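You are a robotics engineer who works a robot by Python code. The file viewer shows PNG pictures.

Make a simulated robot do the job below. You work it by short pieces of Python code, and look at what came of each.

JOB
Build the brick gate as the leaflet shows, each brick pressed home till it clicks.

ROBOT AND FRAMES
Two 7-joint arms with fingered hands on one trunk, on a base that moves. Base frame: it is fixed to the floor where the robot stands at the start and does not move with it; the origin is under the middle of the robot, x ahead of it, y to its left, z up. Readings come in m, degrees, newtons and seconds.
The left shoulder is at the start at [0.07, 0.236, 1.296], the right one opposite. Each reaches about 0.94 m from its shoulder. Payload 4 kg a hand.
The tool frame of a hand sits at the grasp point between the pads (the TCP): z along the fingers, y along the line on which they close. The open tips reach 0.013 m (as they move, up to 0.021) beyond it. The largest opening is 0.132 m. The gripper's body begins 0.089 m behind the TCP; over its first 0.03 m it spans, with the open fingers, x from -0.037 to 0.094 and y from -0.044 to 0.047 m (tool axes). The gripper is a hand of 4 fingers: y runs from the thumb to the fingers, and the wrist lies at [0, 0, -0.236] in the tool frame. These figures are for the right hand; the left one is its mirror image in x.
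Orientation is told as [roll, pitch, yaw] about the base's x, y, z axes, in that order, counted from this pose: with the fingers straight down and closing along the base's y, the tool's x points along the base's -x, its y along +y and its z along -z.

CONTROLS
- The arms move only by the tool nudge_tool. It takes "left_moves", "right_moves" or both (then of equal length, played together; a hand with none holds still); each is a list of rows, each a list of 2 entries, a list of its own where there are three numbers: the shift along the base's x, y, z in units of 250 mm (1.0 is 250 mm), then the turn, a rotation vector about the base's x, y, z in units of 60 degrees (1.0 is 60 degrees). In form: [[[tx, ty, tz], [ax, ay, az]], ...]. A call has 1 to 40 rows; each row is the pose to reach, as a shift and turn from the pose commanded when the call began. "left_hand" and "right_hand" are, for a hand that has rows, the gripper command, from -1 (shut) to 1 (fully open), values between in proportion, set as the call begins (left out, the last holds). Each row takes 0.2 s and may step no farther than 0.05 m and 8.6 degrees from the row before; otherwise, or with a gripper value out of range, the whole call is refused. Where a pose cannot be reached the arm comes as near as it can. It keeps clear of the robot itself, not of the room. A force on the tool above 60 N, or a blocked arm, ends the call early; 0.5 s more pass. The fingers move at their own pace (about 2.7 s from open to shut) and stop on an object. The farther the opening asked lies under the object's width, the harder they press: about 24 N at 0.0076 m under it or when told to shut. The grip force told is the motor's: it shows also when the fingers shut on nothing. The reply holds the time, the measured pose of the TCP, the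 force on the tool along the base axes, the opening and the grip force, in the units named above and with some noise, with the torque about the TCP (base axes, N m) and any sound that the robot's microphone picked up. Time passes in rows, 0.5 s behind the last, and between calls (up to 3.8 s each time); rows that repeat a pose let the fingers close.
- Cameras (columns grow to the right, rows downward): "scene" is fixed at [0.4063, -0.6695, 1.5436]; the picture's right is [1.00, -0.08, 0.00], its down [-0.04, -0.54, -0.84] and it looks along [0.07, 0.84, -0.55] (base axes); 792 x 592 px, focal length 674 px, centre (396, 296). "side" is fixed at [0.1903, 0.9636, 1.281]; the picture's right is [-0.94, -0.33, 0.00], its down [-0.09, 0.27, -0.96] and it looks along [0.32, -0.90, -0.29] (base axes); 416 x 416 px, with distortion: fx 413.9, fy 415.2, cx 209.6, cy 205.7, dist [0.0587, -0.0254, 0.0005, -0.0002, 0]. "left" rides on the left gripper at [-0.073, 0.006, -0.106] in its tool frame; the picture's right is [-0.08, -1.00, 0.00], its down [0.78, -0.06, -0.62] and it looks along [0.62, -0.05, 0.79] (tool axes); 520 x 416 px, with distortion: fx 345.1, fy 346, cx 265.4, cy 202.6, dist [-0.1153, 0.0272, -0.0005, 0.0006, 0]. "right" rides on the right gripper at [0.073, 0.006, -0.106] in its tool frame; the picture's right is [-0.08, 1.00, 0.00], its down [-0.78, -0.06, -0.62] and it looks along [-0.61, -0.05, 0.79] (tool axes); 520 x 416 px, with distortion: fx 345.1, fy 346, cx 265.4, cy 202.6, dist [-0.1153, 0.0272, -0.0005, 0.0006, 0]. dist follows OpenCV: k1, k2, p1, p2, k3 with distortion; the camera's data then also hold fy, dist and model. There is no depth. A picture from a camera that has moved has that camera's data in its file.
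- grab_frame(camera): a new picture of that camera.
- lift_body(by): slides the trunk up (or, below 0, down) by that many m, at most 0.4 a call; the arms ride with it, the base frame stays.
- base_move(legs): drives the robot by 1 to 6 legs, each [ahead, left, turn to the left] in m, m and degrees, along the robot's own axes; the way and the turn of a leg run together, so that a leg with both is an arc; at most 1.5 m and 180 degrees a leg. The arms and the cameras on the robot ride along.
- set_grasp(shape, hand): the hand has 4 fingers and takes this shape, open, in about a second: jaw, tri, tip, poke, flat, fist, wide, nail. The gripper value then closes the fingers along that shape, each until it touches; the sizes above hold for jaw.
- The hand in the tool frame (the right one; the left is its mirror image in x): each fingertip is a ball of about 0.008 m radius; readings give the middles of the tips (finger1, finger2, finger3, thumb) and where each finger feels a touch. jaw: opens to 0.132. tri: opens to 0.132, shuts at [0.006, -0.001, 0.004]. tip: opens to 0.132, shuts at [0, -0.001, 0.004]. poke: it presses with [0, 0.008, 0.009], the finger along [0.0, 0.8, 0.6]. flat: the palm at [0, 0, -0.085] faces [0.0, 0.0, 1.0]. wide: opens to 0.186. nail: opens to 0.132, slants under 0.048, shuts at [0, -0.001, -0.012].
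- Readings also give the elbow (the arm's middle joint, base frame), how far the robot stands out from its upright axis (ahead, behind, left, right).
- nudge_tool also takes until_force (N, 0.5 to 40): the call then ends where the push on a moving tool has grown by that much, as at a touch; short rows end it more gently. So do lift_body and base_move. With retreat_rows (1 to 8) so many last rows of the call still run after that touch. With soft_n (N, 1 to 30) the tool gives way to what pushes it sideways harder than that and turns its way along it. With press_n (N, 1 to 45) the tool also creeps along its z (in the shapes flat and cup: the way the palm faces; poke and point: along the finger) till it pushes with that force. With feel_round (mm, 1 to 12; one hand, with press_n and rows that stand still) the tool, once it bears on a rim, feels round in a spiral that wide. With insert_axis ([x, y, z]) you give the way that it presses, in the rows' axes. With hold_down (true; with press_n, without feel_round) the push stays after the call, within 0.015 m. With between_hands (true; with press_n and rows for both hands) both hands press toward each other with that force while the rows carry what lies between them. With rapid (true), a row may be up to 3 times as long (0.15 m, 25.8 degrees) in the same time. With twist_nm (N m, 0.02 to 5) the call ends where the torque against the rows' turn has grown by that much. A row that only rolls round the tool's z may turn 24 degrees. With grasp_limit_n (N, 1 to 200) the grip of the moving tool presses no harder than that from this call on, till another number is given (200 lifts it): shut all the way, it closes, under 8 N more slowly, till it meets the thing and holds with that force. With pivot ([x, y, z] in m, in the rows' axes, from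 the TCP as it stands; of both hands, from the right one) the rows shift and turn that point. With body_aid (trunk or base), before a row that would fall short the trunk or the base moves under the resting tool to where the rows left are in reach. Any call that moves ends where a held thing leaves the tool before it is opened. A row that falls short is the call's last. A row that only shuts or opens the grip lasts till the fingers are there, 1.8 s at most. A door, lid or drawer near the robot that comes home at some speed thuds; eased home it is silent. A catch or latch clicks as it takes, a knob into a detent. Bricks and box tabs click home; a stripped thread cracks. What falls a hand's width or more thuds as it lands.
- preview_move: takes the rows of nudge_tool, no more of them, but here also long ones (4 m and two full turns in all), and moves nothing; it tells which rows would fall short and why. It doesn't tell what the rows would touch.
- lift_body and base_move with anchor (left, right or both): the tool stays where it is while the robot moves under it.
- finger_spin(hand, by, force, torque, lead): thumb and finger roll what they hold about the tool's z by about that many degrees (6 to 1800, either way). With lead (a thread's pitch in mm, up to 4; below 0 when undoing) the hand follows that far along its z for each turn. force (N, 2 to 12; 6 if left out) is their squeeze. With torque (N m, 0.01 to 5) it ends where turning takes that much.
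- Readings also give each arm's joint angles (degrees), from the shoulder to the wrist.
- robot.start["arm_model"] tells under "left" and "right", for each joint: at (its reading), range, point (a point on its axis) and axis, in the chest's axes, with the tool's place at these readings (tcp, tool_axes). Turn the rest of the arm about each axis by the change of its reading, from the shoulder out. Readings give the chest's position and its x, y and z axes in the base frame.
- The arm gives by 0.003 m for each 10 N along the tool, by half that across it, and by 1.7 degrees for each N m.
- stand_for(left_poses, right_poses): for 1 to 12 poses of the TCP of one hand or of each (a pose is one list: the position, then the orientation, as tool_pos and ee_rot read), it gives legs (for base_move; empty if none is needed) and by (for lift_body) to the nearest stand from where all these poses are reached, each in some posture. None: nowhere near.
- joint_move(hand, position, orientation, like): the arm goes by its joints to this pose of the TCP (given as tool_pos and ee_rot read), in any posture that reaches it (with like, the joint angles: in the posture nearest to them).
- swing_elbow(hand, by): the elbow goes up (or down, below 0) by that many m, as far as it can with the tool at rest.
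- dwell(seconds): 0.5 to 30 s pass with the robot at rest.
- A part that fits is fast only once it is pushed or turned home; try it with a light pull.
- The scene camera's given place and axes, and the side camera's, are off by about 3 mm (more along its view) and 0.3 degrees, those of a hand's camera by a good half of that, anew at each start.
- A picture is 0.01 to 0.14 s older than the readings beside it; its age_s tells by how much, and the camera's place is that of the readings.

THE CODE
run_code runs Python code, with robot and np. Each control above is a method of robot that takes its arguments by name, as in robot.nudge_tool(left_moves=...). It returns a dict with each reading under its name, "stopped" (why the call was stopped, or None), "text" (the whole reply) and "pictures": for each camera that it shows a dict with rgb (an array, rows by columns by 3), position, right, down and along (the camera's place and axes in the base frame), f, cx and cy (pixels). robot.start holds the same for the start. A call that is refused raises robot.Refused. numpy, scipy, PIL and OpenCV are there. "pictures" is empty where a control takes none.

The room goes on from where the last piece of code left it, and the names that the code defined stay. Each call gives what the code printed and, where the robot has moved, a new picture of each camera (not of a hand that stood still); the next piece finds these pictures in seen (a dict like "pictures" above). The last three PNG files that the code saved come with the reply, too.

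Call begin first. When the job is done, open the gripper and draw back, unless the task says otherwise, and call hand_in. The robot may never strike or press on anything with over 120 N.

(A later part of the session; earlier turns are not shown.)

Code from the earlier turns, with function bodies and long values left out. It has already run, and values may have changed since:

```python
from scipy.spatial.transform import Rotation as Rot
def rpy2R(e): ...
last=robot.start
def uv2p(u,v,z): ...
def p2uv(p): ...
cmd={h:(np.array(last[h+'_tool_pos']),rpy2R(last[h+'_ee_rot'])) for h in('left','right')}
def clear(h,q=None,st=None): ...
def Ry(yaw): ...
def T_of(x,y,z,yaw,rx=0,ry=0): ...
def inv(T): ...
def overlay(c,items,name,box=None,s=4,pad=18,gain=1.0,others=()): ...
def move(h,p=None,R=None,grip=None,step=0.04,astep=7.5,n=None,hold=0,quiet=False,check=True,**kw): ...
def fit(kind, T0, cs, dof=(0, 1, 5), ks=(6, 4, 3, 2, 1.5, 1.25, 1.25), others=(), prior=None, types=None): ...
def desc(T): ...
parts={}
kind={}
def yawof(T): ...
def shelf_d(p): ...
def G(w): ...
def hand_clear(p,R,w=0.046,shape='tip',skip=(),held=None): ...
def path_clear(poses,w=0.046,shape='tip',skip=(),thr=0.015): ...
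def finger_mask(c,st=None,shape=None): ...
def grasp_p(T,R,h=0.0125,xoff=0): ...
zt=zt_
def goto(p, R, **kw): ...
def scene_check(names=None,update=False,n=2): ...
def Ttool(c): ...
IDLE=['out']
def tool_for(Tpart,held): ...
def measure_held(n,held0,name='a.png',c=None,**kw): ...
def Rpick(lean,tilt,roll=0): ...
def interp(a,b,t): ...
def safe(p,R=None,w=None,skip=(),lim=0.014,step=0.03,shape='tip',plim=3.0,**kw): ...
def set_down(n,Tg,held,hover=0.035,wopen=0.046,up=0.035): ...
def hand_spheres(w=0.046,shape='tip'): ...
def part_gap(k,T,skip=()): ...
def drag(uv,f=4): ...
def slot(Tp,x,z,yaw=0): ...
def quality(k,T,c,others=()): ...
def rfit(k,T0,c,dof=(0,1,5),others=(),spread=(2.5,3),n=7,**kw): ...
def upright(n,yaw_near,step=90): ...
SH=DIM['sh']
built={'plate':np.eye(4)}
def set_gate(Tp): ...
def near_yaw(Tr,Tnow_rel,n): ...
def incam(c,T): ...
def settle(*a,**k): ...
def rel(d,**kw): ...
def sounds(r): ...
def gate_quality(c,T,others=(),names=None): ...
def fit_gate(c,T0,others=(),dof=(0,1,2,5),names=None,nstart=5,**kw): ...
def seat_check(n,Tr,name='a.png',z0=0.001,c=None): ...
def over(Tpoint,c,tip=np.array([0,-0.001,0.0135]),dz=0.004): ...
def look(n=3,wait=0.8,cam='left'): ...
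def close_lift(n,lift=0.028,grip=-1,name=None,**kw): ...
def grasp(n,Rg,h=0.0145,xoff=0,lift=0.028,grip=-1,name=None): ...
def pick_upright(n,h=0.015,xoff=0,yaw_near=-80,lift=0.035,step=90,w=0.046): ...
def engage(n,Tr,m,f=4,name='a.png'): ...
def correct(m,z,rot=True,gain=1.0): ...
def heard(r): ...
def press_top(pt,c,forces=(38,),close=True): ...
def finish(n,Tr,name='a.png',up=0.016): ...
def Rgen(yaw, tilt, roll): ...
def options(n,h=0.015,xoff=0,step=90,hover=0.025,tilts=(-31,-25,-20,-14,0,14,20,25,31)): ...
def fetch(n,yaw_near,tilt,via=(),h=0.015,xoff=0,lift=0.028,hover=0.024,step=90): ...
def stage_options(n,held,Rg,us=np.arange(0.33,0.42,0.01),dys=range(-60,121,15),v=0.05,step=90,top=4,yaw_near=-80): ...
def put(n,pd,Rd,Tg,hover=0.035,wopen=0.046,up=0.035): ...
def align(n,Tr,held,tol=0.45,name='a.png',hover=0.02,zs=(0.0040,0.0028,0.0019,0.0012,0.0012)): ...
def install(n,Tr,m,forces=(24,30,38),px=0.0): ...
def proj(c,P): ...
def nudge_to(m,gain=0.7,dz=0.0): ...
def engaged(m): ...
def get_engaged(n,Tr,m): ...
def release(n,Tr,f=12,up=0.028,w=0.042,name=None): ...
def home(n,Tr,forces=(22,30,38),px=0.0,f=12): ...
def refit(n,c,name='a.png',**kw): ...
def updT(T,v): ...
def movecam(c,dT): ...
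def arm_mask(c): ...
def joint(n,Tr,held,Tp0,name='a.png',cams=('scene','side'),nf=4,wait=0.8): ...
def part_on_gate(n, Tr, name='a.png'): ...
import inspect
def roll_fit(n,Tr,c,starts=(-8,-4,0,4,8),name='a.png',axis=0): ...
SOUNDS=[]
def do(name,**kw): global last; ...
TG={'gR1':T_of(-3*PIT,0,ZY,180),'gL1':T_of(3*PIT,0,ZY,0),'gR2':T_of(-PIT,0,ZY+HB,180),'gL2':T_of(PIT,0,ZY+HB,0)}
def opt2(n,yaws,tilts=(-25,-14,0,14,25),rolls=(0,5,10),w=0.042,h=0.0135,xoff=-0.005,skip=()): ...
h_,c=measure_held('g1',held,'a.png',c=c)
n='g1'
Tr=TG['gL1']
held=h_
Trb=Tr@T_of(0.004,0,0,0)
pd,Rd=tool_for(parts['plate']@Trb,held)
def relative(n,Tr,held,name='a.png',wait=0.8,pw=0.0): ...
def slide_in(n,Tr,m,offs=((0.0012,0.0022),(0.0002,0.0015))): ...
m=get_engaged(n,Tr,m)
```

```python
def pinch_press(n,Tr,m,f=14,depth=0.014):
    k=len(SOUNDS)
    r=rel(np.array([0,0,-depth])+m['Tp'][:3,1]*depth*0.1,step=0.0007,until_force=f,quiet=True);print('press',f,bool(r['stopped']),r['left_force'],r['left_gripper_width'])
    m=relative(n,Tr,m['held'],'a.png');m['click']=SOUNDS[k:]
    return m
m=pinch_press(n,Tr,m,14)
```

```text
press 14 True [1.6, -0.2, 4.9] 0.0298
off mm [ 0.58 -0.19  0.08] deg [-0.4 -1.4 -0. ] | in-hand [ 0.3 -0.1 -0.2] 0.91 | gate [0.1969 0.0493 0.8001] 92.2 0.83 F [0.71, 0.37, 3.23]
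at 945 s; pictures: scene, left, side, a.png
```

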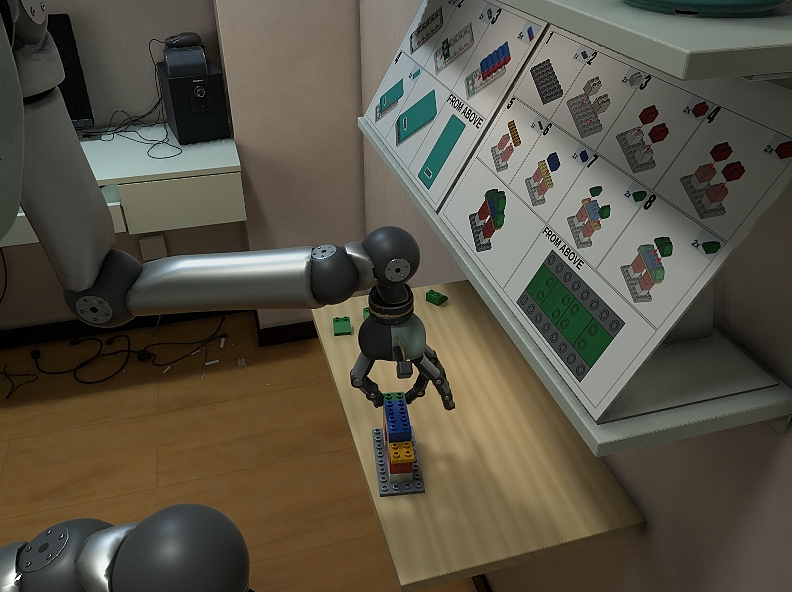

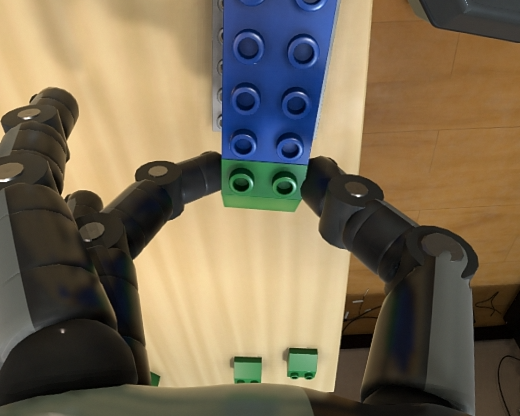

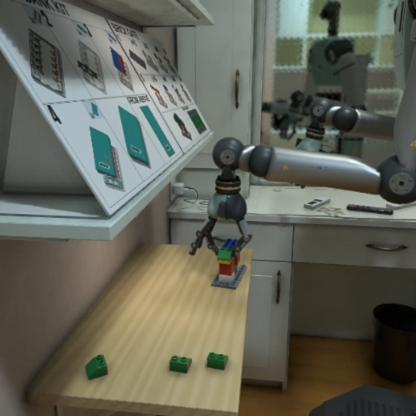

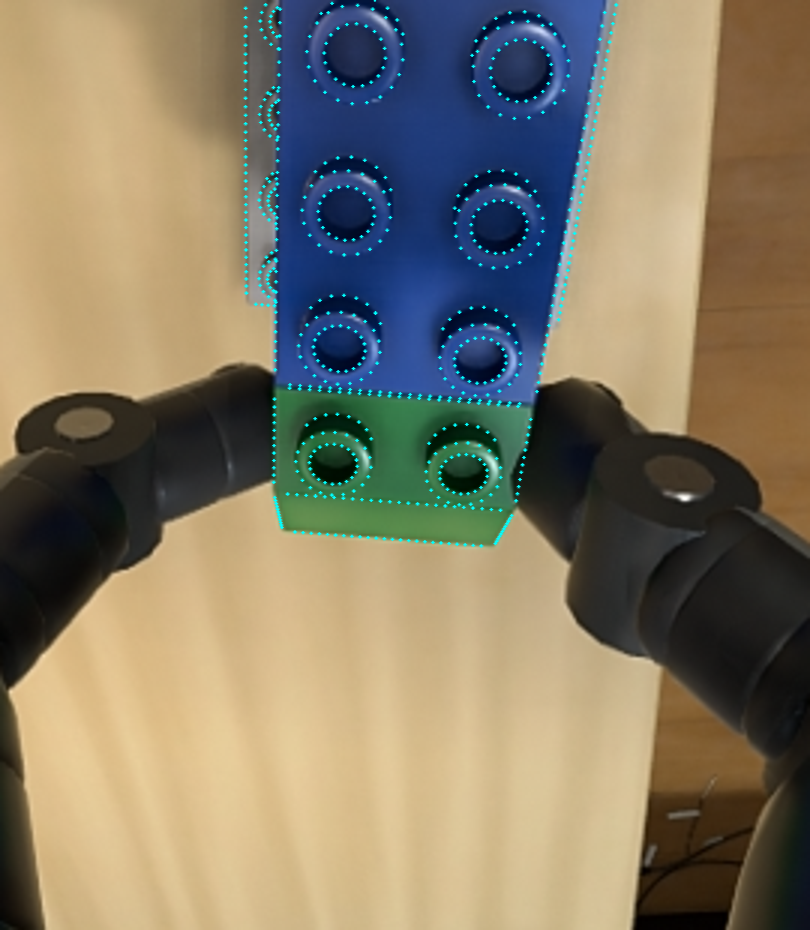

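```python
m=pinch_press(n,Tr,m,19,depth=0.016)
```

```text
SOUND (948.8, 'nudge_tool', 'heard: click')
press 19 True [0.6, -0.9, 4.5] 0.0304
off mm [ 0.72 -0.17 -0.62] deg [ 0.1 -0.4 -0. ] | in-hand [-0.2  0.6 -0.3] 0.94 | gate [0.197  0.0508 0.8008] 92.5 0.83 F [1.05, 0.03, 4.55]
at 950 s; pictures: scene, side, a.png
```

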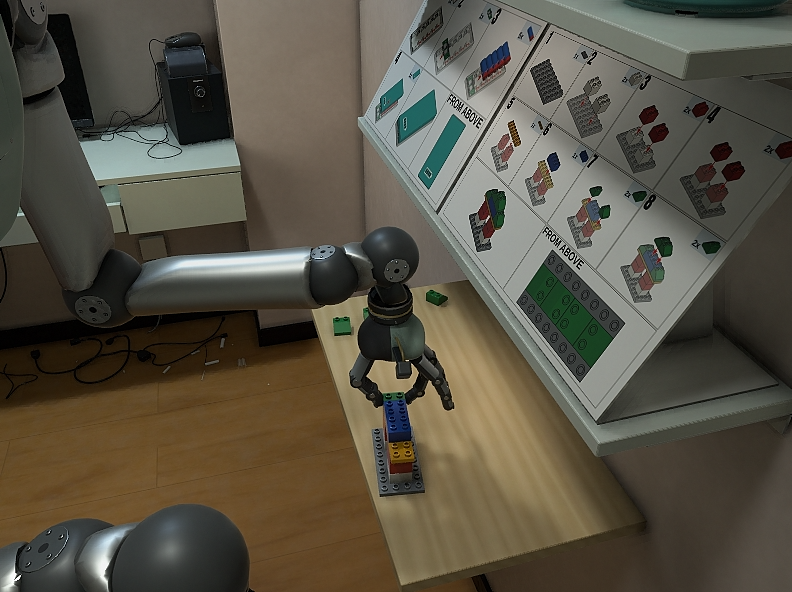

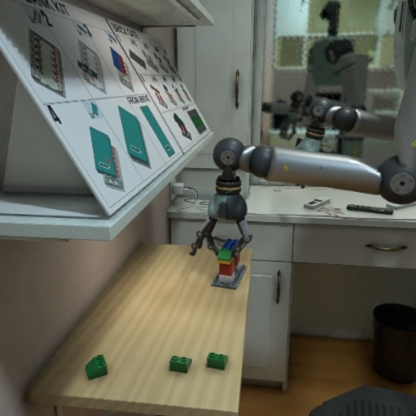

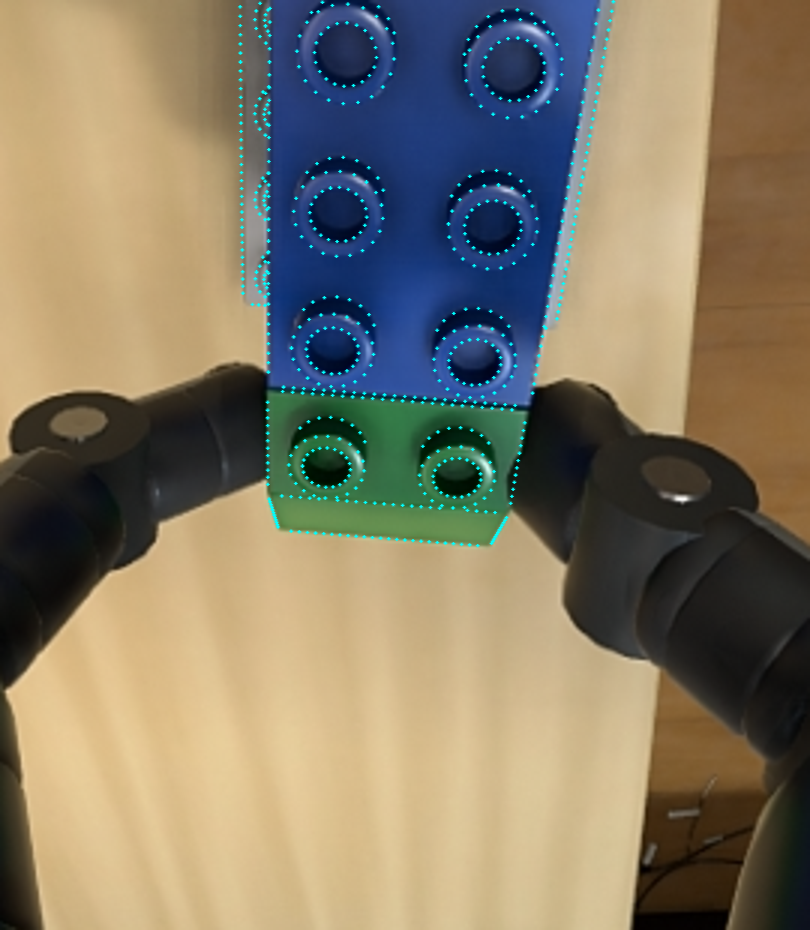

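```python
def let_go(n,Tr,up=0.03):
    rel([0,0,0.0008],quiet=True)
    r=move('left',grip=G(0.044),hold=5,quiet=True);print('open',r['left_force'],r['left_gripper_width'])
    rel([0,0,up],step=0.006,quiet=True)
    c=look();T,Tp=roll_fit(n,Tr,c,starts=(-3,0,3))
    built[n]=Tr.copy();set_gate(parts['plate']);IDLE[0]='out'
let_go(n,Tr)
safe(uv2p(0.36,0.045,cmd['left'][0][2]),Ry(-84))
y=yawof(parts['g3']);opt2('g3',(y,),tilts=(0,8,14),rolls=(0,2,4),w=0.042)
```

```text
open [-0.5, -0.3, 0.0] 0.0435
g1 off mm [ 0.28 -0.32 -0.23] deg [ 0.  -0.1  0.1] {'n': 217, 'med': 0.14, 'inl': 0.92} gate xyz 0.4611 0.0283 0.7994  rpy 0.0 0.0 92.5  uv 0.196 0.050 {'n': 623, 'med': 0.19, 'inl': 0.84}
at [0.3604 0.0442 0.9138] q [  -0.    4.   13.  104.   14. -105.  -22.] clear 0.042 body {'g1': 11.8}
g3 -84 0 0 {'g2': 13, 'g4': 5, 'table': 5, 'shelf': 18} ik 0.0 35 0.018
g3 -84 0 2 {'g2': 14, 'g4': 4, 'table': 8, 'shelf': 23} ik 0.0 37 0.022
g3 -84 0 4 {'g2': 16, 'g4': 3, 'table': 10, 'shelf': 28} ik 0.0 38 0.028
g3 -84 8 0 {'g2': 11, 'g4': 6, 'table': 2, 'shelf': 19} ik 0.0 34 0.019
g3 -84 8 2 {'g2': 12, 'g4': 6, 'table': 4, 'shelf': 23} ik 0.0 35 0.023
g3 -84 8 4 {'g2': 13, 'g4': 6, 'table': 7, 'shelf': 28} ik 0.0 36 0.028
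g3 -84 14 0 {'g2': 10, 'g4': 7, 'table': -1, 'shelf': 23} ik 0.0 34 0.023
g3 -84 14 2 {'g2': 11, 'g4': 7, 'table': 2, 'shelf': 26} ik 0.0 35 0.026
g3 -84 14 4 {'g2': 12, 'g4': 7, 'table': 5} ik 0.0 36 0.03
at 957 s; pictures: scene, left, side, a.png
```

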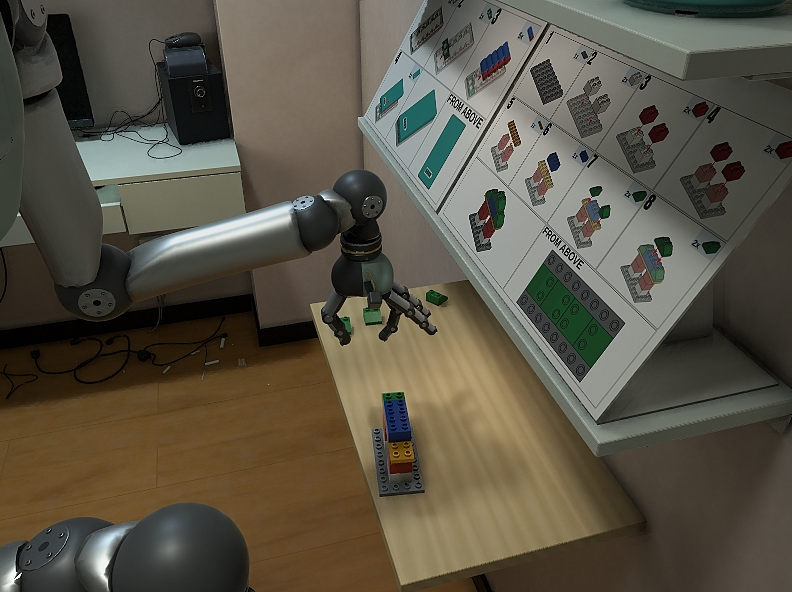

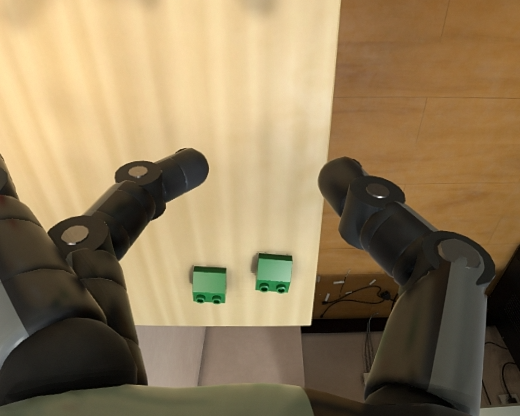

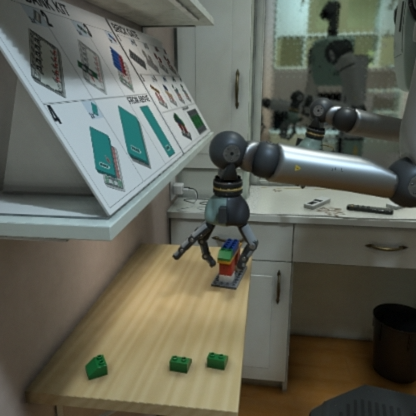

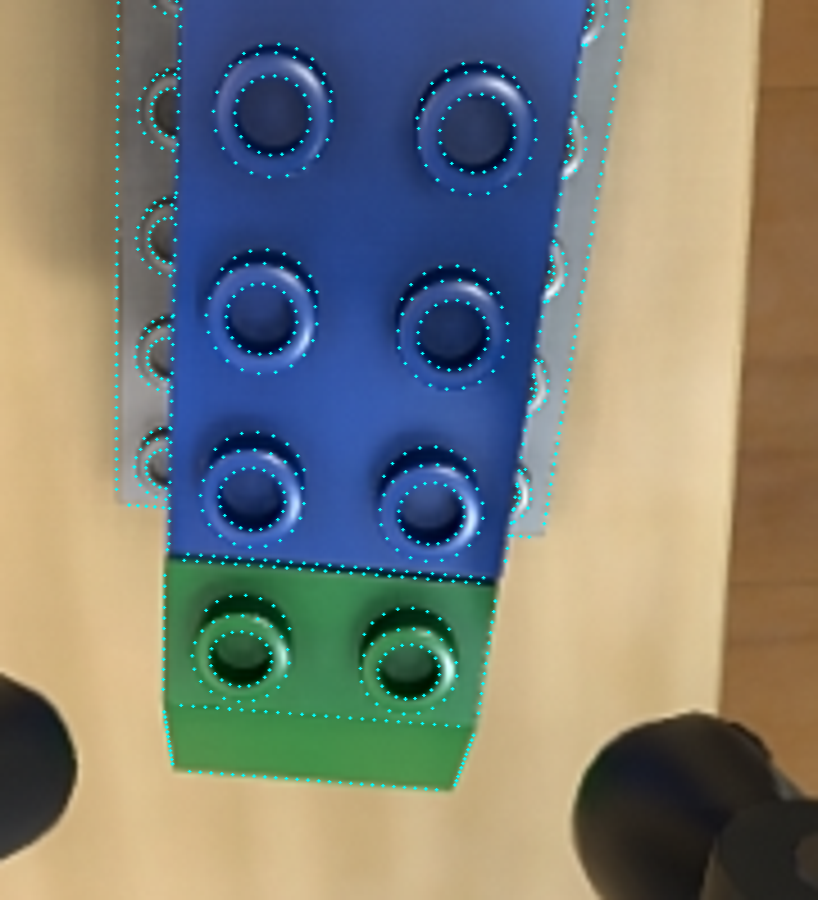

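```python
n='g3';IDLE[0]='out'
Rg=Rgen(yawof(parts[n]),0,4);pg=grasp_p(parts[n],Rg,h=0.0125,xoff=-0.005)
safe(uv2p(0.50,0.07,0.862),Rg)
safe(pg+[0,0,0.026],Rg,skip=(n,))
c=look();refit(n,c,name=None);refit('g4',c,name=None)
overlay(c,[(kind[k],parts[k]) for k in ('g3','g4')],'a.png',s=None,pad=40);
```

```text
at [0.5001 0.0704 0.8601] q [  8.   3.  36.  86.   8. -91. -40.] clear 0.037 j6 {}
Traceback (most recent call last):
  File "code121", line 4, in <module>
    safe(pg+[0,0,0.026],Rg,skip=(n,))
    ~~~~^^^^^^^^^^^^^^^^^^^^^^^^^^^^^
  File "code34", line 13, in safe
    if bad: raise Short('path '+str(bad))
            ^^^^^^^^^^^^^^^^^^^^^^^^^^^^^
Short: path {'shelf': 10.7}
at 960 s; pictures: scene, left, side
```

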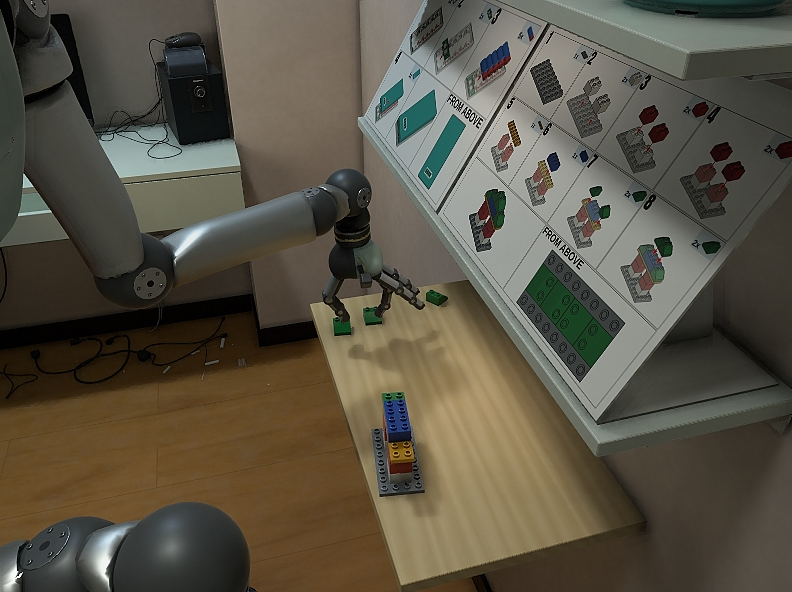

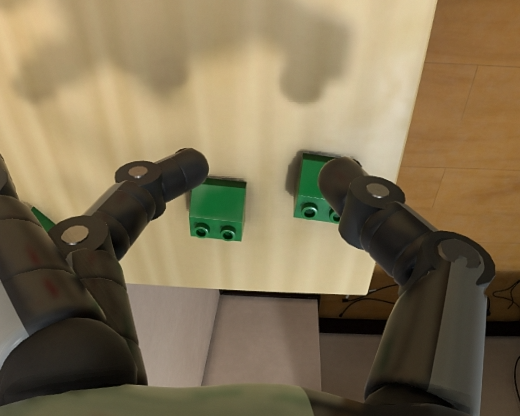

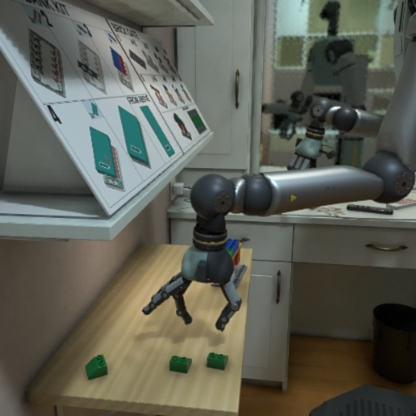

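```python
c=look();refit(n,c,name=None)
Rh=Rgen(yawof(parts[n]),0,9);ph=grasp_p(parts[n],Rh,h=0.0125,xoff=-0.005)+[0,0,0.027]
Rg=Rgen(yawof(parts[n]),0,4);pg=grasp_p(parts[n],Rg,h=0.0125,xoff=-0.005)
print(path_clear([cmd['left'],(ph,Rh)],w=0.044,skip=(n,)),path_clear([(ph,Rh),(pg,Rg)],w=0.043,skip=(n,)))
safe(ph,Rh,skip=(n,))
c=look();refit(n,c,name=None);refit('g4',c,name=None)
overlay(c,[(kind[k],parts[k]) for k in ('g3','g4')],'a.png',s=None,pad=40);
```

```text
g3 xyz 0.4421 0.3915 0.7983  rpy 0.0 0.0 -83.8  uv 0.556 0.103 moved [-0.1  0.3 -1.2] 0.1 {'n': 241, 'med': 0.17, 'inl': 0.85}
{'g4': 8.0} {'g4': 3.0}
at [0.5627 0.1042 0.844 ] q [ 15.   7.  47.  74.   3. -82. -46.] clear 0.03 j6 {'g4': 8.1}
g3 xyz 0.4421 0.3913 0.7981  rpy 0.0 0.0 -83.6  uv 0.556 0.103 moved [ 0.  -0.2 -1.4] 0.2 {'n': 238, 'med': 0.13, 'inl': 0.88}
g4 xyz 0.3838 0.3618 0.7982  rpy 0.0 0.0 -86.3  uv 0.538 0.040 moved [-0.1 -0.2 -1.3] -0.0 {'n': 273, 'med': 0.17, 'inl': 0.78}
at 964 s; pictures: scene, left, side, a.png
```

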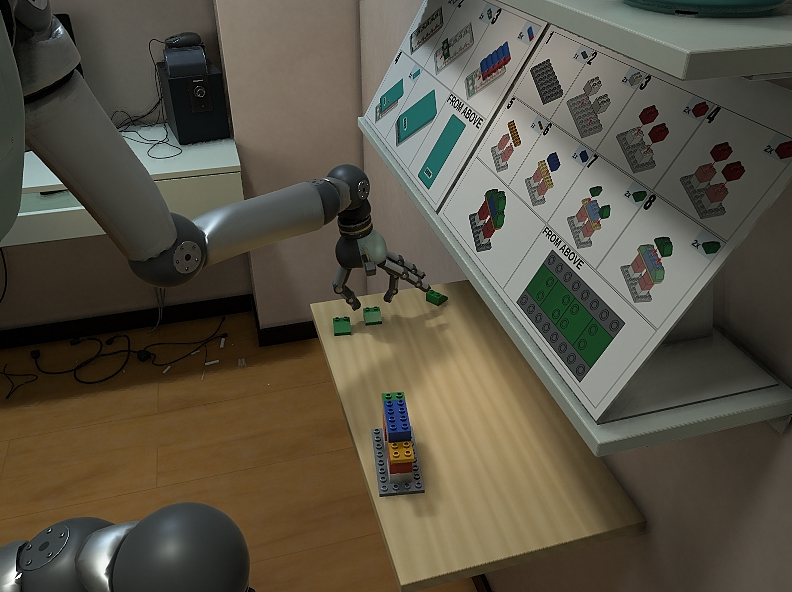

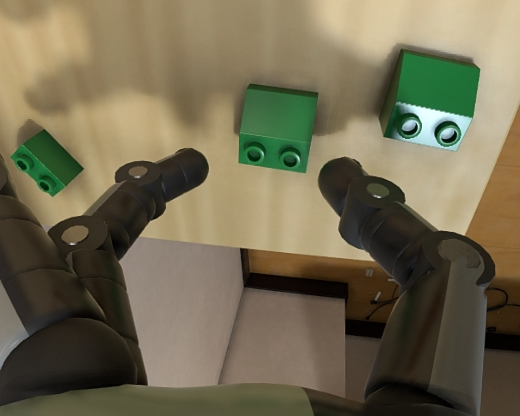

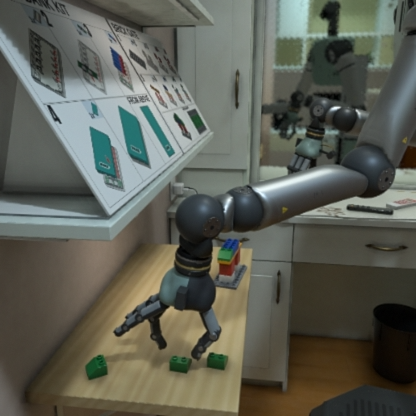

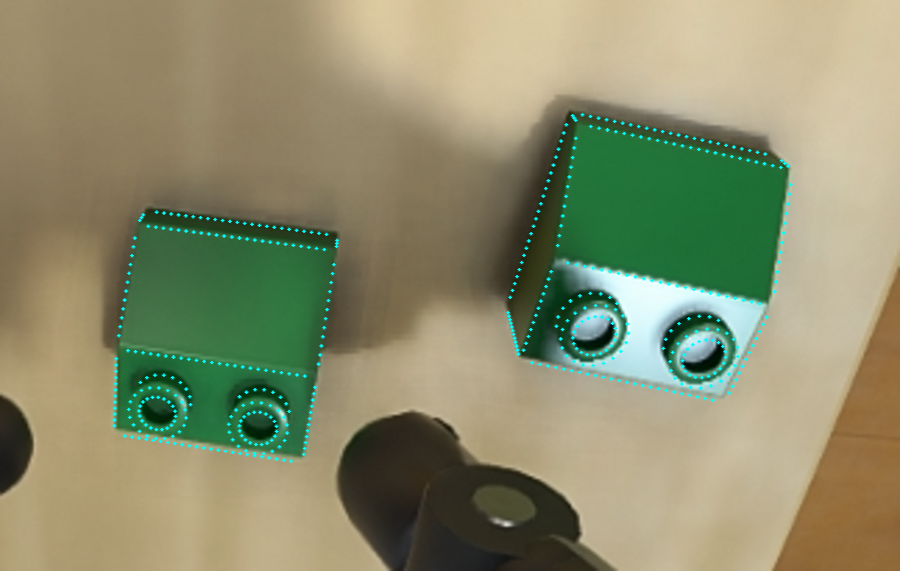

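```python
Rg=Rgen(yawof(parts[n]),0,4);pg=grasp_p(parts[n],Rg,h=0.0115,xoff=-0.005);IDLE[0]='in'
print(path_clear([cmd['left'],(pg,Rg)],w=last['left_gripper_width'],skip=(n,)))
r=move('left',pg+[0,0,0.005],Rg,step=0.004,astep=1,quiet=True,until_force=4,check=False);print(r['stopped'],clear('left'))
assert not r['stopped']
r=move('left',pg,Rg,step=0.0015,until_force=4,quiet=True);print(r['stopped'],r.get('left_touch'))
assert not r['stopped']
held=close_lift(n,lift=0.010,name='a.png');print(clear('left'))
```

```text
{'g4': 2.6, 'table': 8.3}
None {'j6': 0.026, 'j5': 0.066, 'fore': 0.084, 'body': 0.057, 'cam': 0.157}
None [None, None, None, [0.0003, -0.0349, 0.014]]
w 0.028 gf 24.3 F [0.4, 0.3, 0.1] [None, [0.0001, 0.0144, 0.0039], None, [-0.0004, -0.0172, 0.0026]]
held g3 xyz 0.4377 0.3913 0.8083  rpy 0.8 -0.8 -83.1  uv 0.557 0.099 {'n': 199, 'med': 0.16, 'inl': 0.89} in tool [-4.1 -1.8 17.2] change [ 0.9 -2.   1.7] [-0.9 -0.8 -0.4]
{'j6': 0.023, 'j5': 0.065, 'fore': 0.083, 'body': 0.054, 'cam': 0.153}
at 971 s; pictures: scene, left, side, a.png
```

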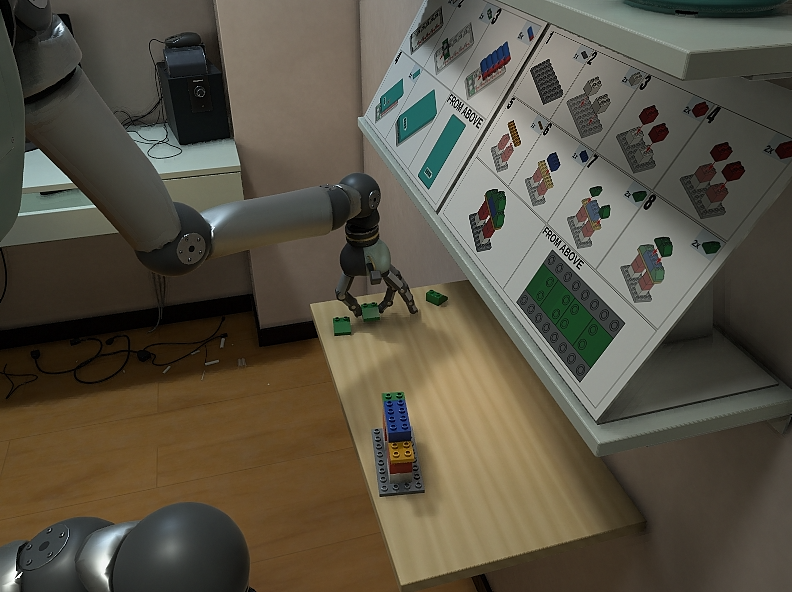

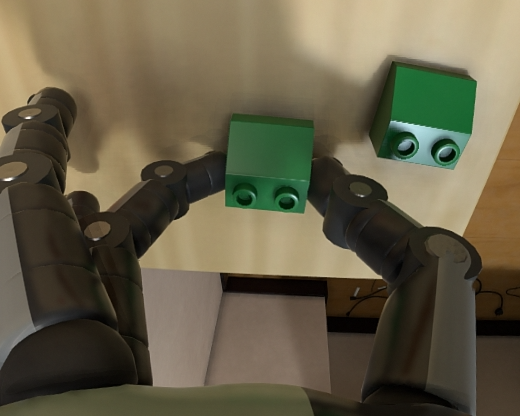

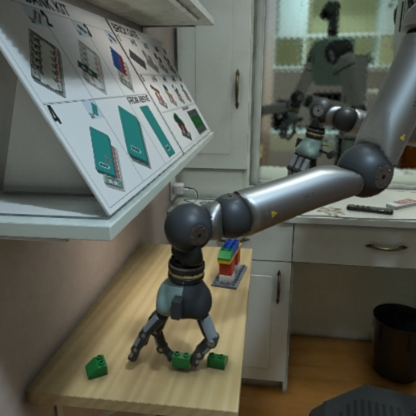

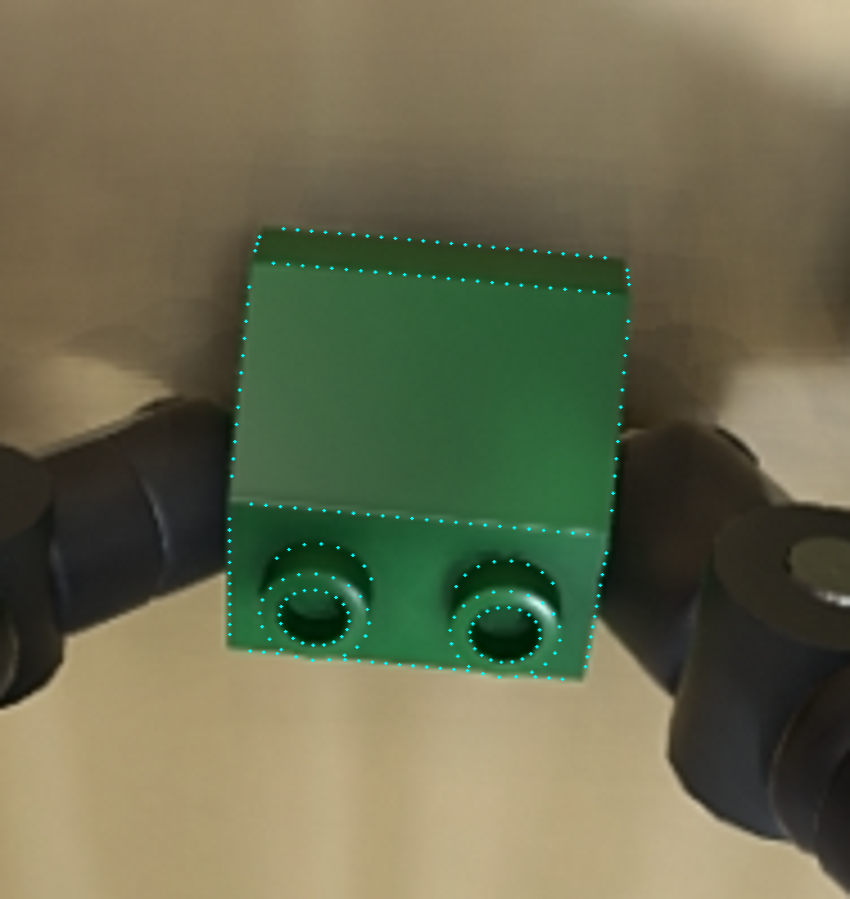

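```python
IDLE[0]='in';Tr=TG['gR1']
p0,R0=cmd['left'];Rh=Rgen(-83.5,0,9)
safe(p0+[0,0,0.02],Rh,step=0.008)
safe(uv2p(0.47,0.06,0.875),Rgen(-85,0,5))
Trb=Tr@T_of(0.004,0,0,0)
pd,Rd=tool_for(parts['plate']@Trb,held);print(p2uv(pd))
safe(uv2p(0.36,0.045,pd[2]+0.04),Rd)
held,c=measure_held(n,held,None)
m=align(n,Trb,held,0.6,hover=0.038,zs=(0.0045,0.003))
```

```text
Traceback (most recent call last):
  File "code124", line 3, in <module>
    safe(p0+[0,0,0.02],Rh,step=0.008)
    ~~~~^^^^^^^^^^^^^^^^^^^^^^^^^^^^^
  File "code34", line 13, in safe
    if bad: raise Short('path '+str(bad))
            ^^^^^^^^^^^^^^^^^^^^^^^^^^^^^
Short: path {'shelf': 2.4}
at 971 s; pictures: none, as the robot has not moved
```

```python
print(p2uv(p0),R0[:,2],Rh[:,2],hand_clear(p0,R0)['shelf'],hand_clear(p0+[0,0,0.02],Rh)['shelf'])
for y in (-83.5,-83.6,-85):
    for r_ in (4,5,9): print(y,r_,Rgen(y,0,r_)[:,2].round(3),Rgen(y,0,r_)[:,1].round(3))
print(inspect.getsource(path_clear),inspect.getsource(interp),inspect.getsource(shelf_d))
```

```text
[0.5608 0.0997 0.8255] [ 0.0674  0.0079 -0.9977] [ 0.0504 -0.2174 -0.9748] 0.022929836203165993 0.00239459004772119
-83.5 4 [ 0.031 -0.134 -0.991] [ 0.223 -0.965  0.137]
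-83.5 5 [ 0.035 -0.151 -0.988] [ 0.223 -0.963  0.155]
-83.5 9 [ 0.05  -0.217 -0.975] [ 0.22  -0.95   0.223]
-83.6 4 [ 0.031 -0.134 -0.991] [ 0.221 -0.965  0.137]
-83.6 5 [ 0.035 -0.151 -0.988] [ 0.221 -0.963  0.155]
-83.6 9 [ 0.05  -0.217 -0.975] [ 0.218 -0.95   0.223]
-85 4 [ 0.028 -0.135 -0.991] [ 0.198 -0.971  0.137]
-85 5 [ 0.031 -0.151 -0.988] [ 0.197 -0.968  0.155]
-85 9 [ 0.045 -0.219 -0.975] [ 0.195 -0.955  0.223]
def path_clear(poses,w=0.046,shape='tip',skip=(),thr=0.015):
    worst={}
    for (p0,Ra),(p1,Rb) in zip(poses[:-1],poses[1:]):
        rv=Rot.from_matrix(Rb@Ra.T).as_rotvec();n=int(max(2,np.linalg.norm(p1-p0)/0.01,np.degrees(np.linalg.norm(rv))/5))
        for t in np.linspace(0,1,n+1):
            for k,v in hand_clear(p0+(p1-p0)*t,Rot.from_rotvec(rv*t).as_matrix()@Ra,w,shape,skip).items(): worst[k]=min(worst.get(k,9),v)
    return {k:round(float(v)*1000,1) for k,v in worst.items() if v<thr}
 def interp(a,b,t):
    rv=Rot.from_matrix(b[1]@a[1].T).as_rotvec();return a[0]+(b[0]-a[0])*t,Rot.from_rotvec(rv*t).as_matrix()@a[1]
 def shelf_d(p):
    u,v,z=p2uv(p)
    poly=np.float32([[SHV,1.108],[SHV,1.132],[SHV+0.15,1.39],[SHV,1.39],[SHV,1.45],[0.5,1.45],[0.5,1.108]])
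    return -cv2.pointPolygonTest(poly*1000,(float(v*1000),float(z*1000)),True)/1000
at 971 s; pictures: none, as the robot has not moved
```

```python
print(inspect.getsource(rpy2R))
import types,dis
used=set()
def walk(co):
    for i in dis.get_instructions(co):
        if i.opname=='LOAD_GLOBAL': used.add(i.argval)
    for k in co.co_consts:
        if isinstance(k,types.CodeType): walk(k)
for k,v in list(globals().items()):
    if isinstance(v,types.FunctionType) and v.__globals__ is globals(): walk(v.__code__)
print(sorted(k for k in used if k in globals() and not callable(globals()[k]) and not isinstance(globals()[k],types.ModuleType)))
R0=np.diag([-1.,1,-1])
print(Rgen(-83.5,0,9).round(3), rpy2R(last['left_ee_rot']).round(3), cmd['left'][1].round(3))
```

```text
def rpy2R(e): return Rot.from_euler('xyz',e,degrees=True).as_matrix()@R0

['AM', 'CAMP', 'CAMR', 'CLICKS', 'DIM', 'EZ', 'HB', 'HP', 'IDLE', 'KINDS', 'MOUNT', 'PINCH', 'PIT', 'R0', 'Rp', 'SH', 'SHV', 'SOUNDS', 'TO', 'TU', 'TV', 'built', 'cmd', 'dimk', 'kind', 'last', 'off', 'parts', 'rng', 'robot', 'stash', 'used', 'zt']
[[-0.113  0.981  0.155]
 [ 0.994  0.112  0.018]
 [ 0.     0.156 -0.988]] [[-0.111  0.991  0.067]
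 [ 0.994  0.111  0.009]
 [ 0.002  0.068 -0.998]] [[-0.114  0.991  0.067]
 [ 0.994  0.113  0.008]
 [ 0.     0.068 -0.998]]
at 971 s; pictures: none, as the robot has not moved
```

```python
IDLE[0]='in';Tr=TG['gR1']
Rh=Rgen(-83.5,0,9)
safe(cmd['left'][0]+[0,0,0.02],Rh,step=0.008)
safe(uv2p(0.47,0.06,0.875),Rgen(-85,0,5))
Trb=Tr@T_of(0.004,0,0,0)
pd,Rd=tool_for(parts['plate']@Trb,held);print(p2uv(pd))
safe(uv2p(0.36,0.045,pd[2]+0.04),Rd)
held,c=measure_held(n,held,None)
m=align(n,Trb,held,0.6,hover=0.038,zs=(0.0045,0.003))
```

```text
at [0.5624 0.101  0.847 ] q [ 15.   7.  47.  75.   3. -83. -45.] clear 0.031 j6 {'g4': 7.5}
at [0.4683 0.0605 0.8746] q [  5.   0.  34.  94.   7. -93. -38.] clear 0.051 j6 {'g4': 13.6}
[0.1488 0.0434 0.8863]
at [0.3577 0.0482 0.9283] q [  -1.    3.   13.  108.   13. -104.  -24.] clear 0.048 body {}
held g3 xyz 0.4255 0.1825 0.9122  rpy 0.4 1.1 -87.7  uv 0.354 0.046 {'n': 202, 'med': 0.17, 'inl': 0.85} in tool [-3.9 -1.6 17.1] change [ 0.2  0.2 -0.1] [-0.3  1.3  0.3]
seat clearance {'r4': 11.9, 'yel': 7.5, 'blue': 10.9}
at [0.1499 0.0414 0.9283] q [   4.    3.  -18.  103.   15. -104.    5.] clear 0.052 body {}
off mm [ 0.64  0.85 10.14] deg [ 0.9 -0.5  0.1] | in-hand [-0.1  0.3 -0.4] 0.85 | gate [0.1967 0.049  0.8005] 92.3 0.85 F [0.28, -0.1, -0.31]
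  asked (plate axes) [-0.45 -0.55 -1.46] [-0.1, 0.8, -0.6] None
off mm [0.3  0.47 8.35] deg [-0.   0.1  0.1] | in-hand [0.1 0.  0.1] 0.85 | gate [0.1959 0.0499 0.8   ] 92.3 0.86 F [0.0, -0.01, -0.26]
  asked (plate axes) [-0.19 -0.31 -1.15] [-0.3, -0.5, 0.1] None
off mm [ 0.65 -0.72  7.06] deg [-0.2 -0.   0. ] | in-hand [-0.1  0.1 -0.1] 0.81 | gate [0.197  0.0493 0.7998] 92.2 0.87 F [-0.01, -0.23, 0.19]
at 988 s; pictures: scene, left, side, a.png
```

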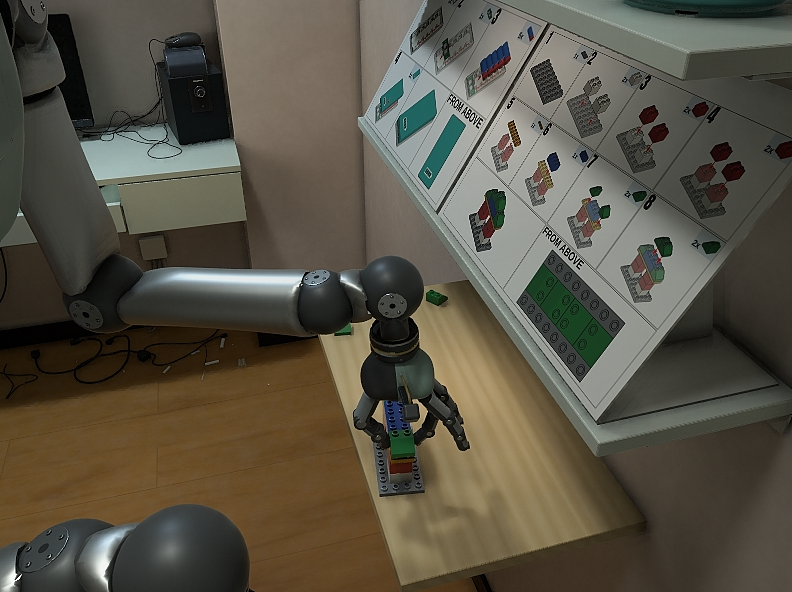

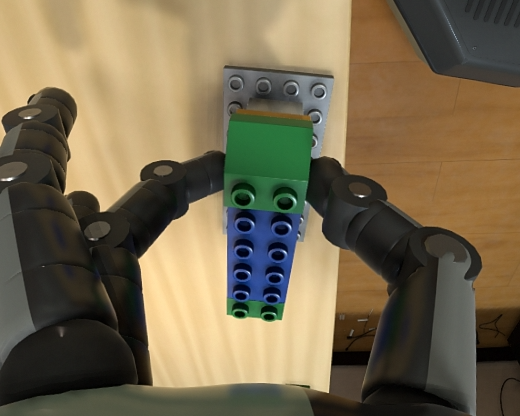

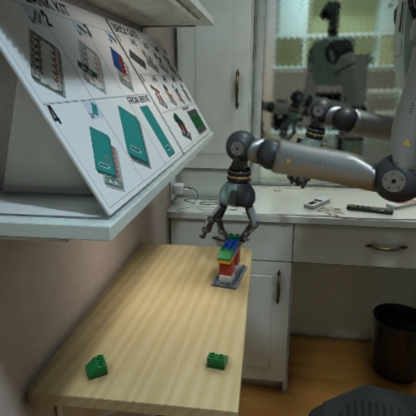

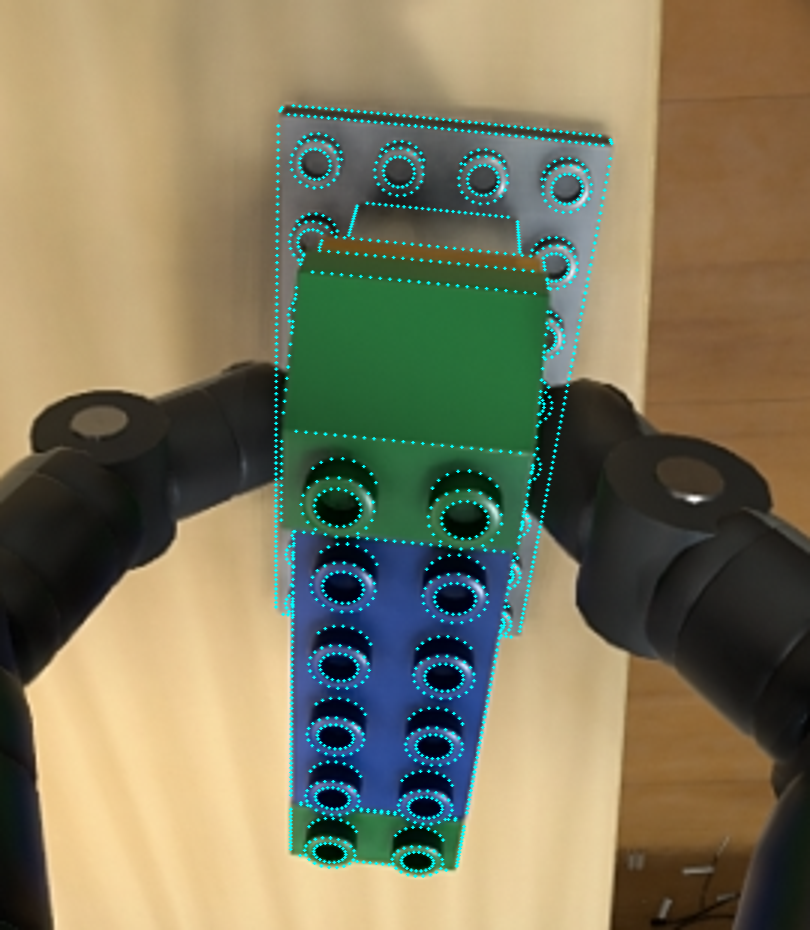

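```python
m=slide_in(n,Tr,m,offs=((0.0012,0.0024),(0.0002,0.0017)))
if np.abs(m['off'][:2]).max()>0.4:
    nudge_to(m,0.75,0.0);m=relative(n,Tr,m['held'],None)
m=get_engaged(n,Tr,m);print(engaged(m))
```

```text
asked (plate axes) [ 1.93  0.65 -0.46] [-0.6, -0.6, -0.2] None
off mm [-1.38 -0.94  6.77] deg [-0.1  0.   0. ] | in-hand [-0.2 -0.  -0.3] 0.8 | gate [0.1964 0.0495 0.8013] 92.2 0.89 F [0.0, 0.16, 0.21]
  asked (plate axes) [ 0.88  0.71 -0.86] [0.0, 0.2, 0.1] None
off mm [-0.33  0.84  6.07] deg [-0.2 -0.1 -0.2] | in-hand [0.1 0.  0.1] 0.79 | gate [0.1967 0.0491 0.7997] 92.2 0.85 F [-0.15, -0.27, 0.15]
  shift [ 0.25 -0.63] 0.0 None
off mm [0.24 0.11 5.48] deg [0.1 0.1 0.1] | in-hand [-0.  -0.1  0. ] 0.83 | gate [0.1962 0.0492 0.8011] 92.3 0.86 F [-0.04, 0.08, -0.39]
  down: stop True [0.4, 0.4, -0.9] []
off mm [ 0.48 -0.25  2.84] deg [0.2 0.1 0.1] | in-hand [ 0.  -0.   0.1] 0.81 | gate [0.1955 0.0488 0.7999] 92.3 0.85 F [0.16, -0.35, 0.25]
True
at 996 s; pictures: scene, left, side, a.png, b.png
```

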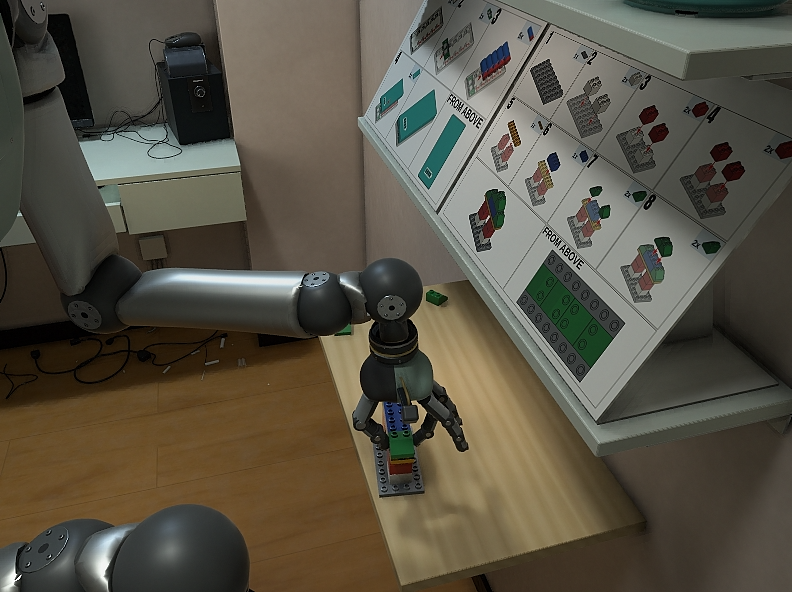

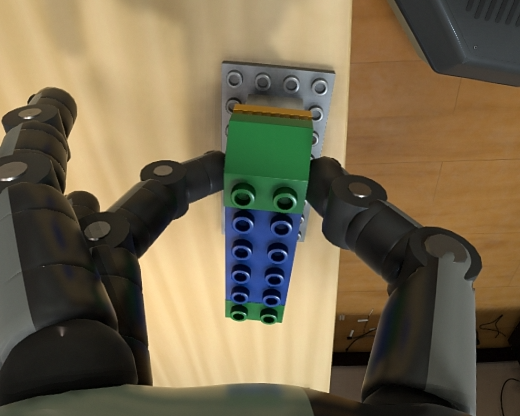

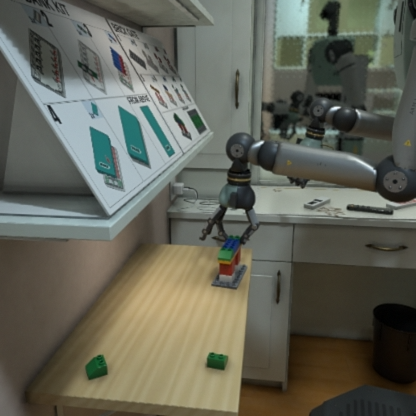

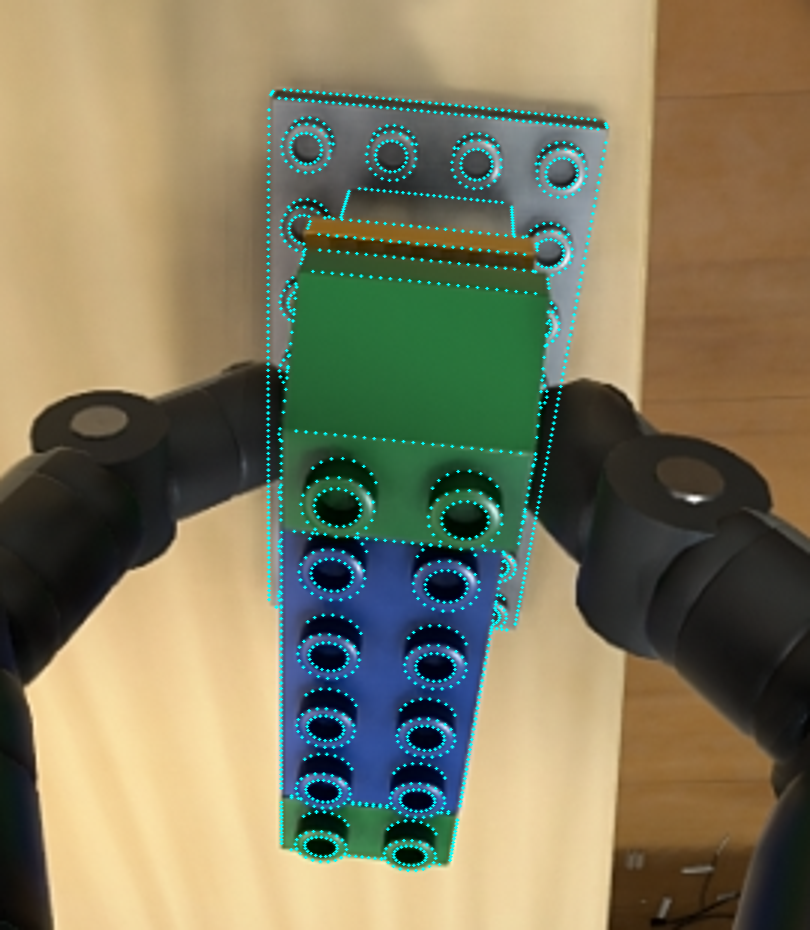

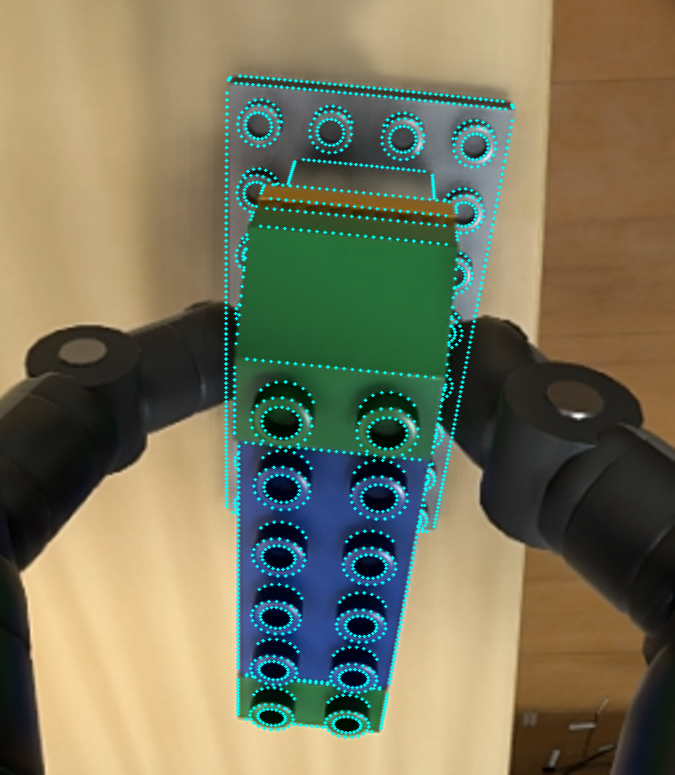

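```python
m=pinch_press(n,Tr,m,14)
if not m['click'] and m['off'][2]<1.5: m=pinch_press(n,Tr,m,19,depth=0.016)
```

```text
SOUND (1000.4, 'nudge_tool', 'heard: click')
press 14 True [1.9, -1.4, 3.2] 0.028
off mm [ 1.15 -0.11  0.29] deg [ 0.2 -4.   0.3] | in-hand [ 0.8  0.2 -1. ] 0.87 | gate [0.1966 0.0492 0.8001] 92.3 0.88 F [0.64, -0.14, 2.45]
at 1001 s; pictures: scene, left, side, a.png
```

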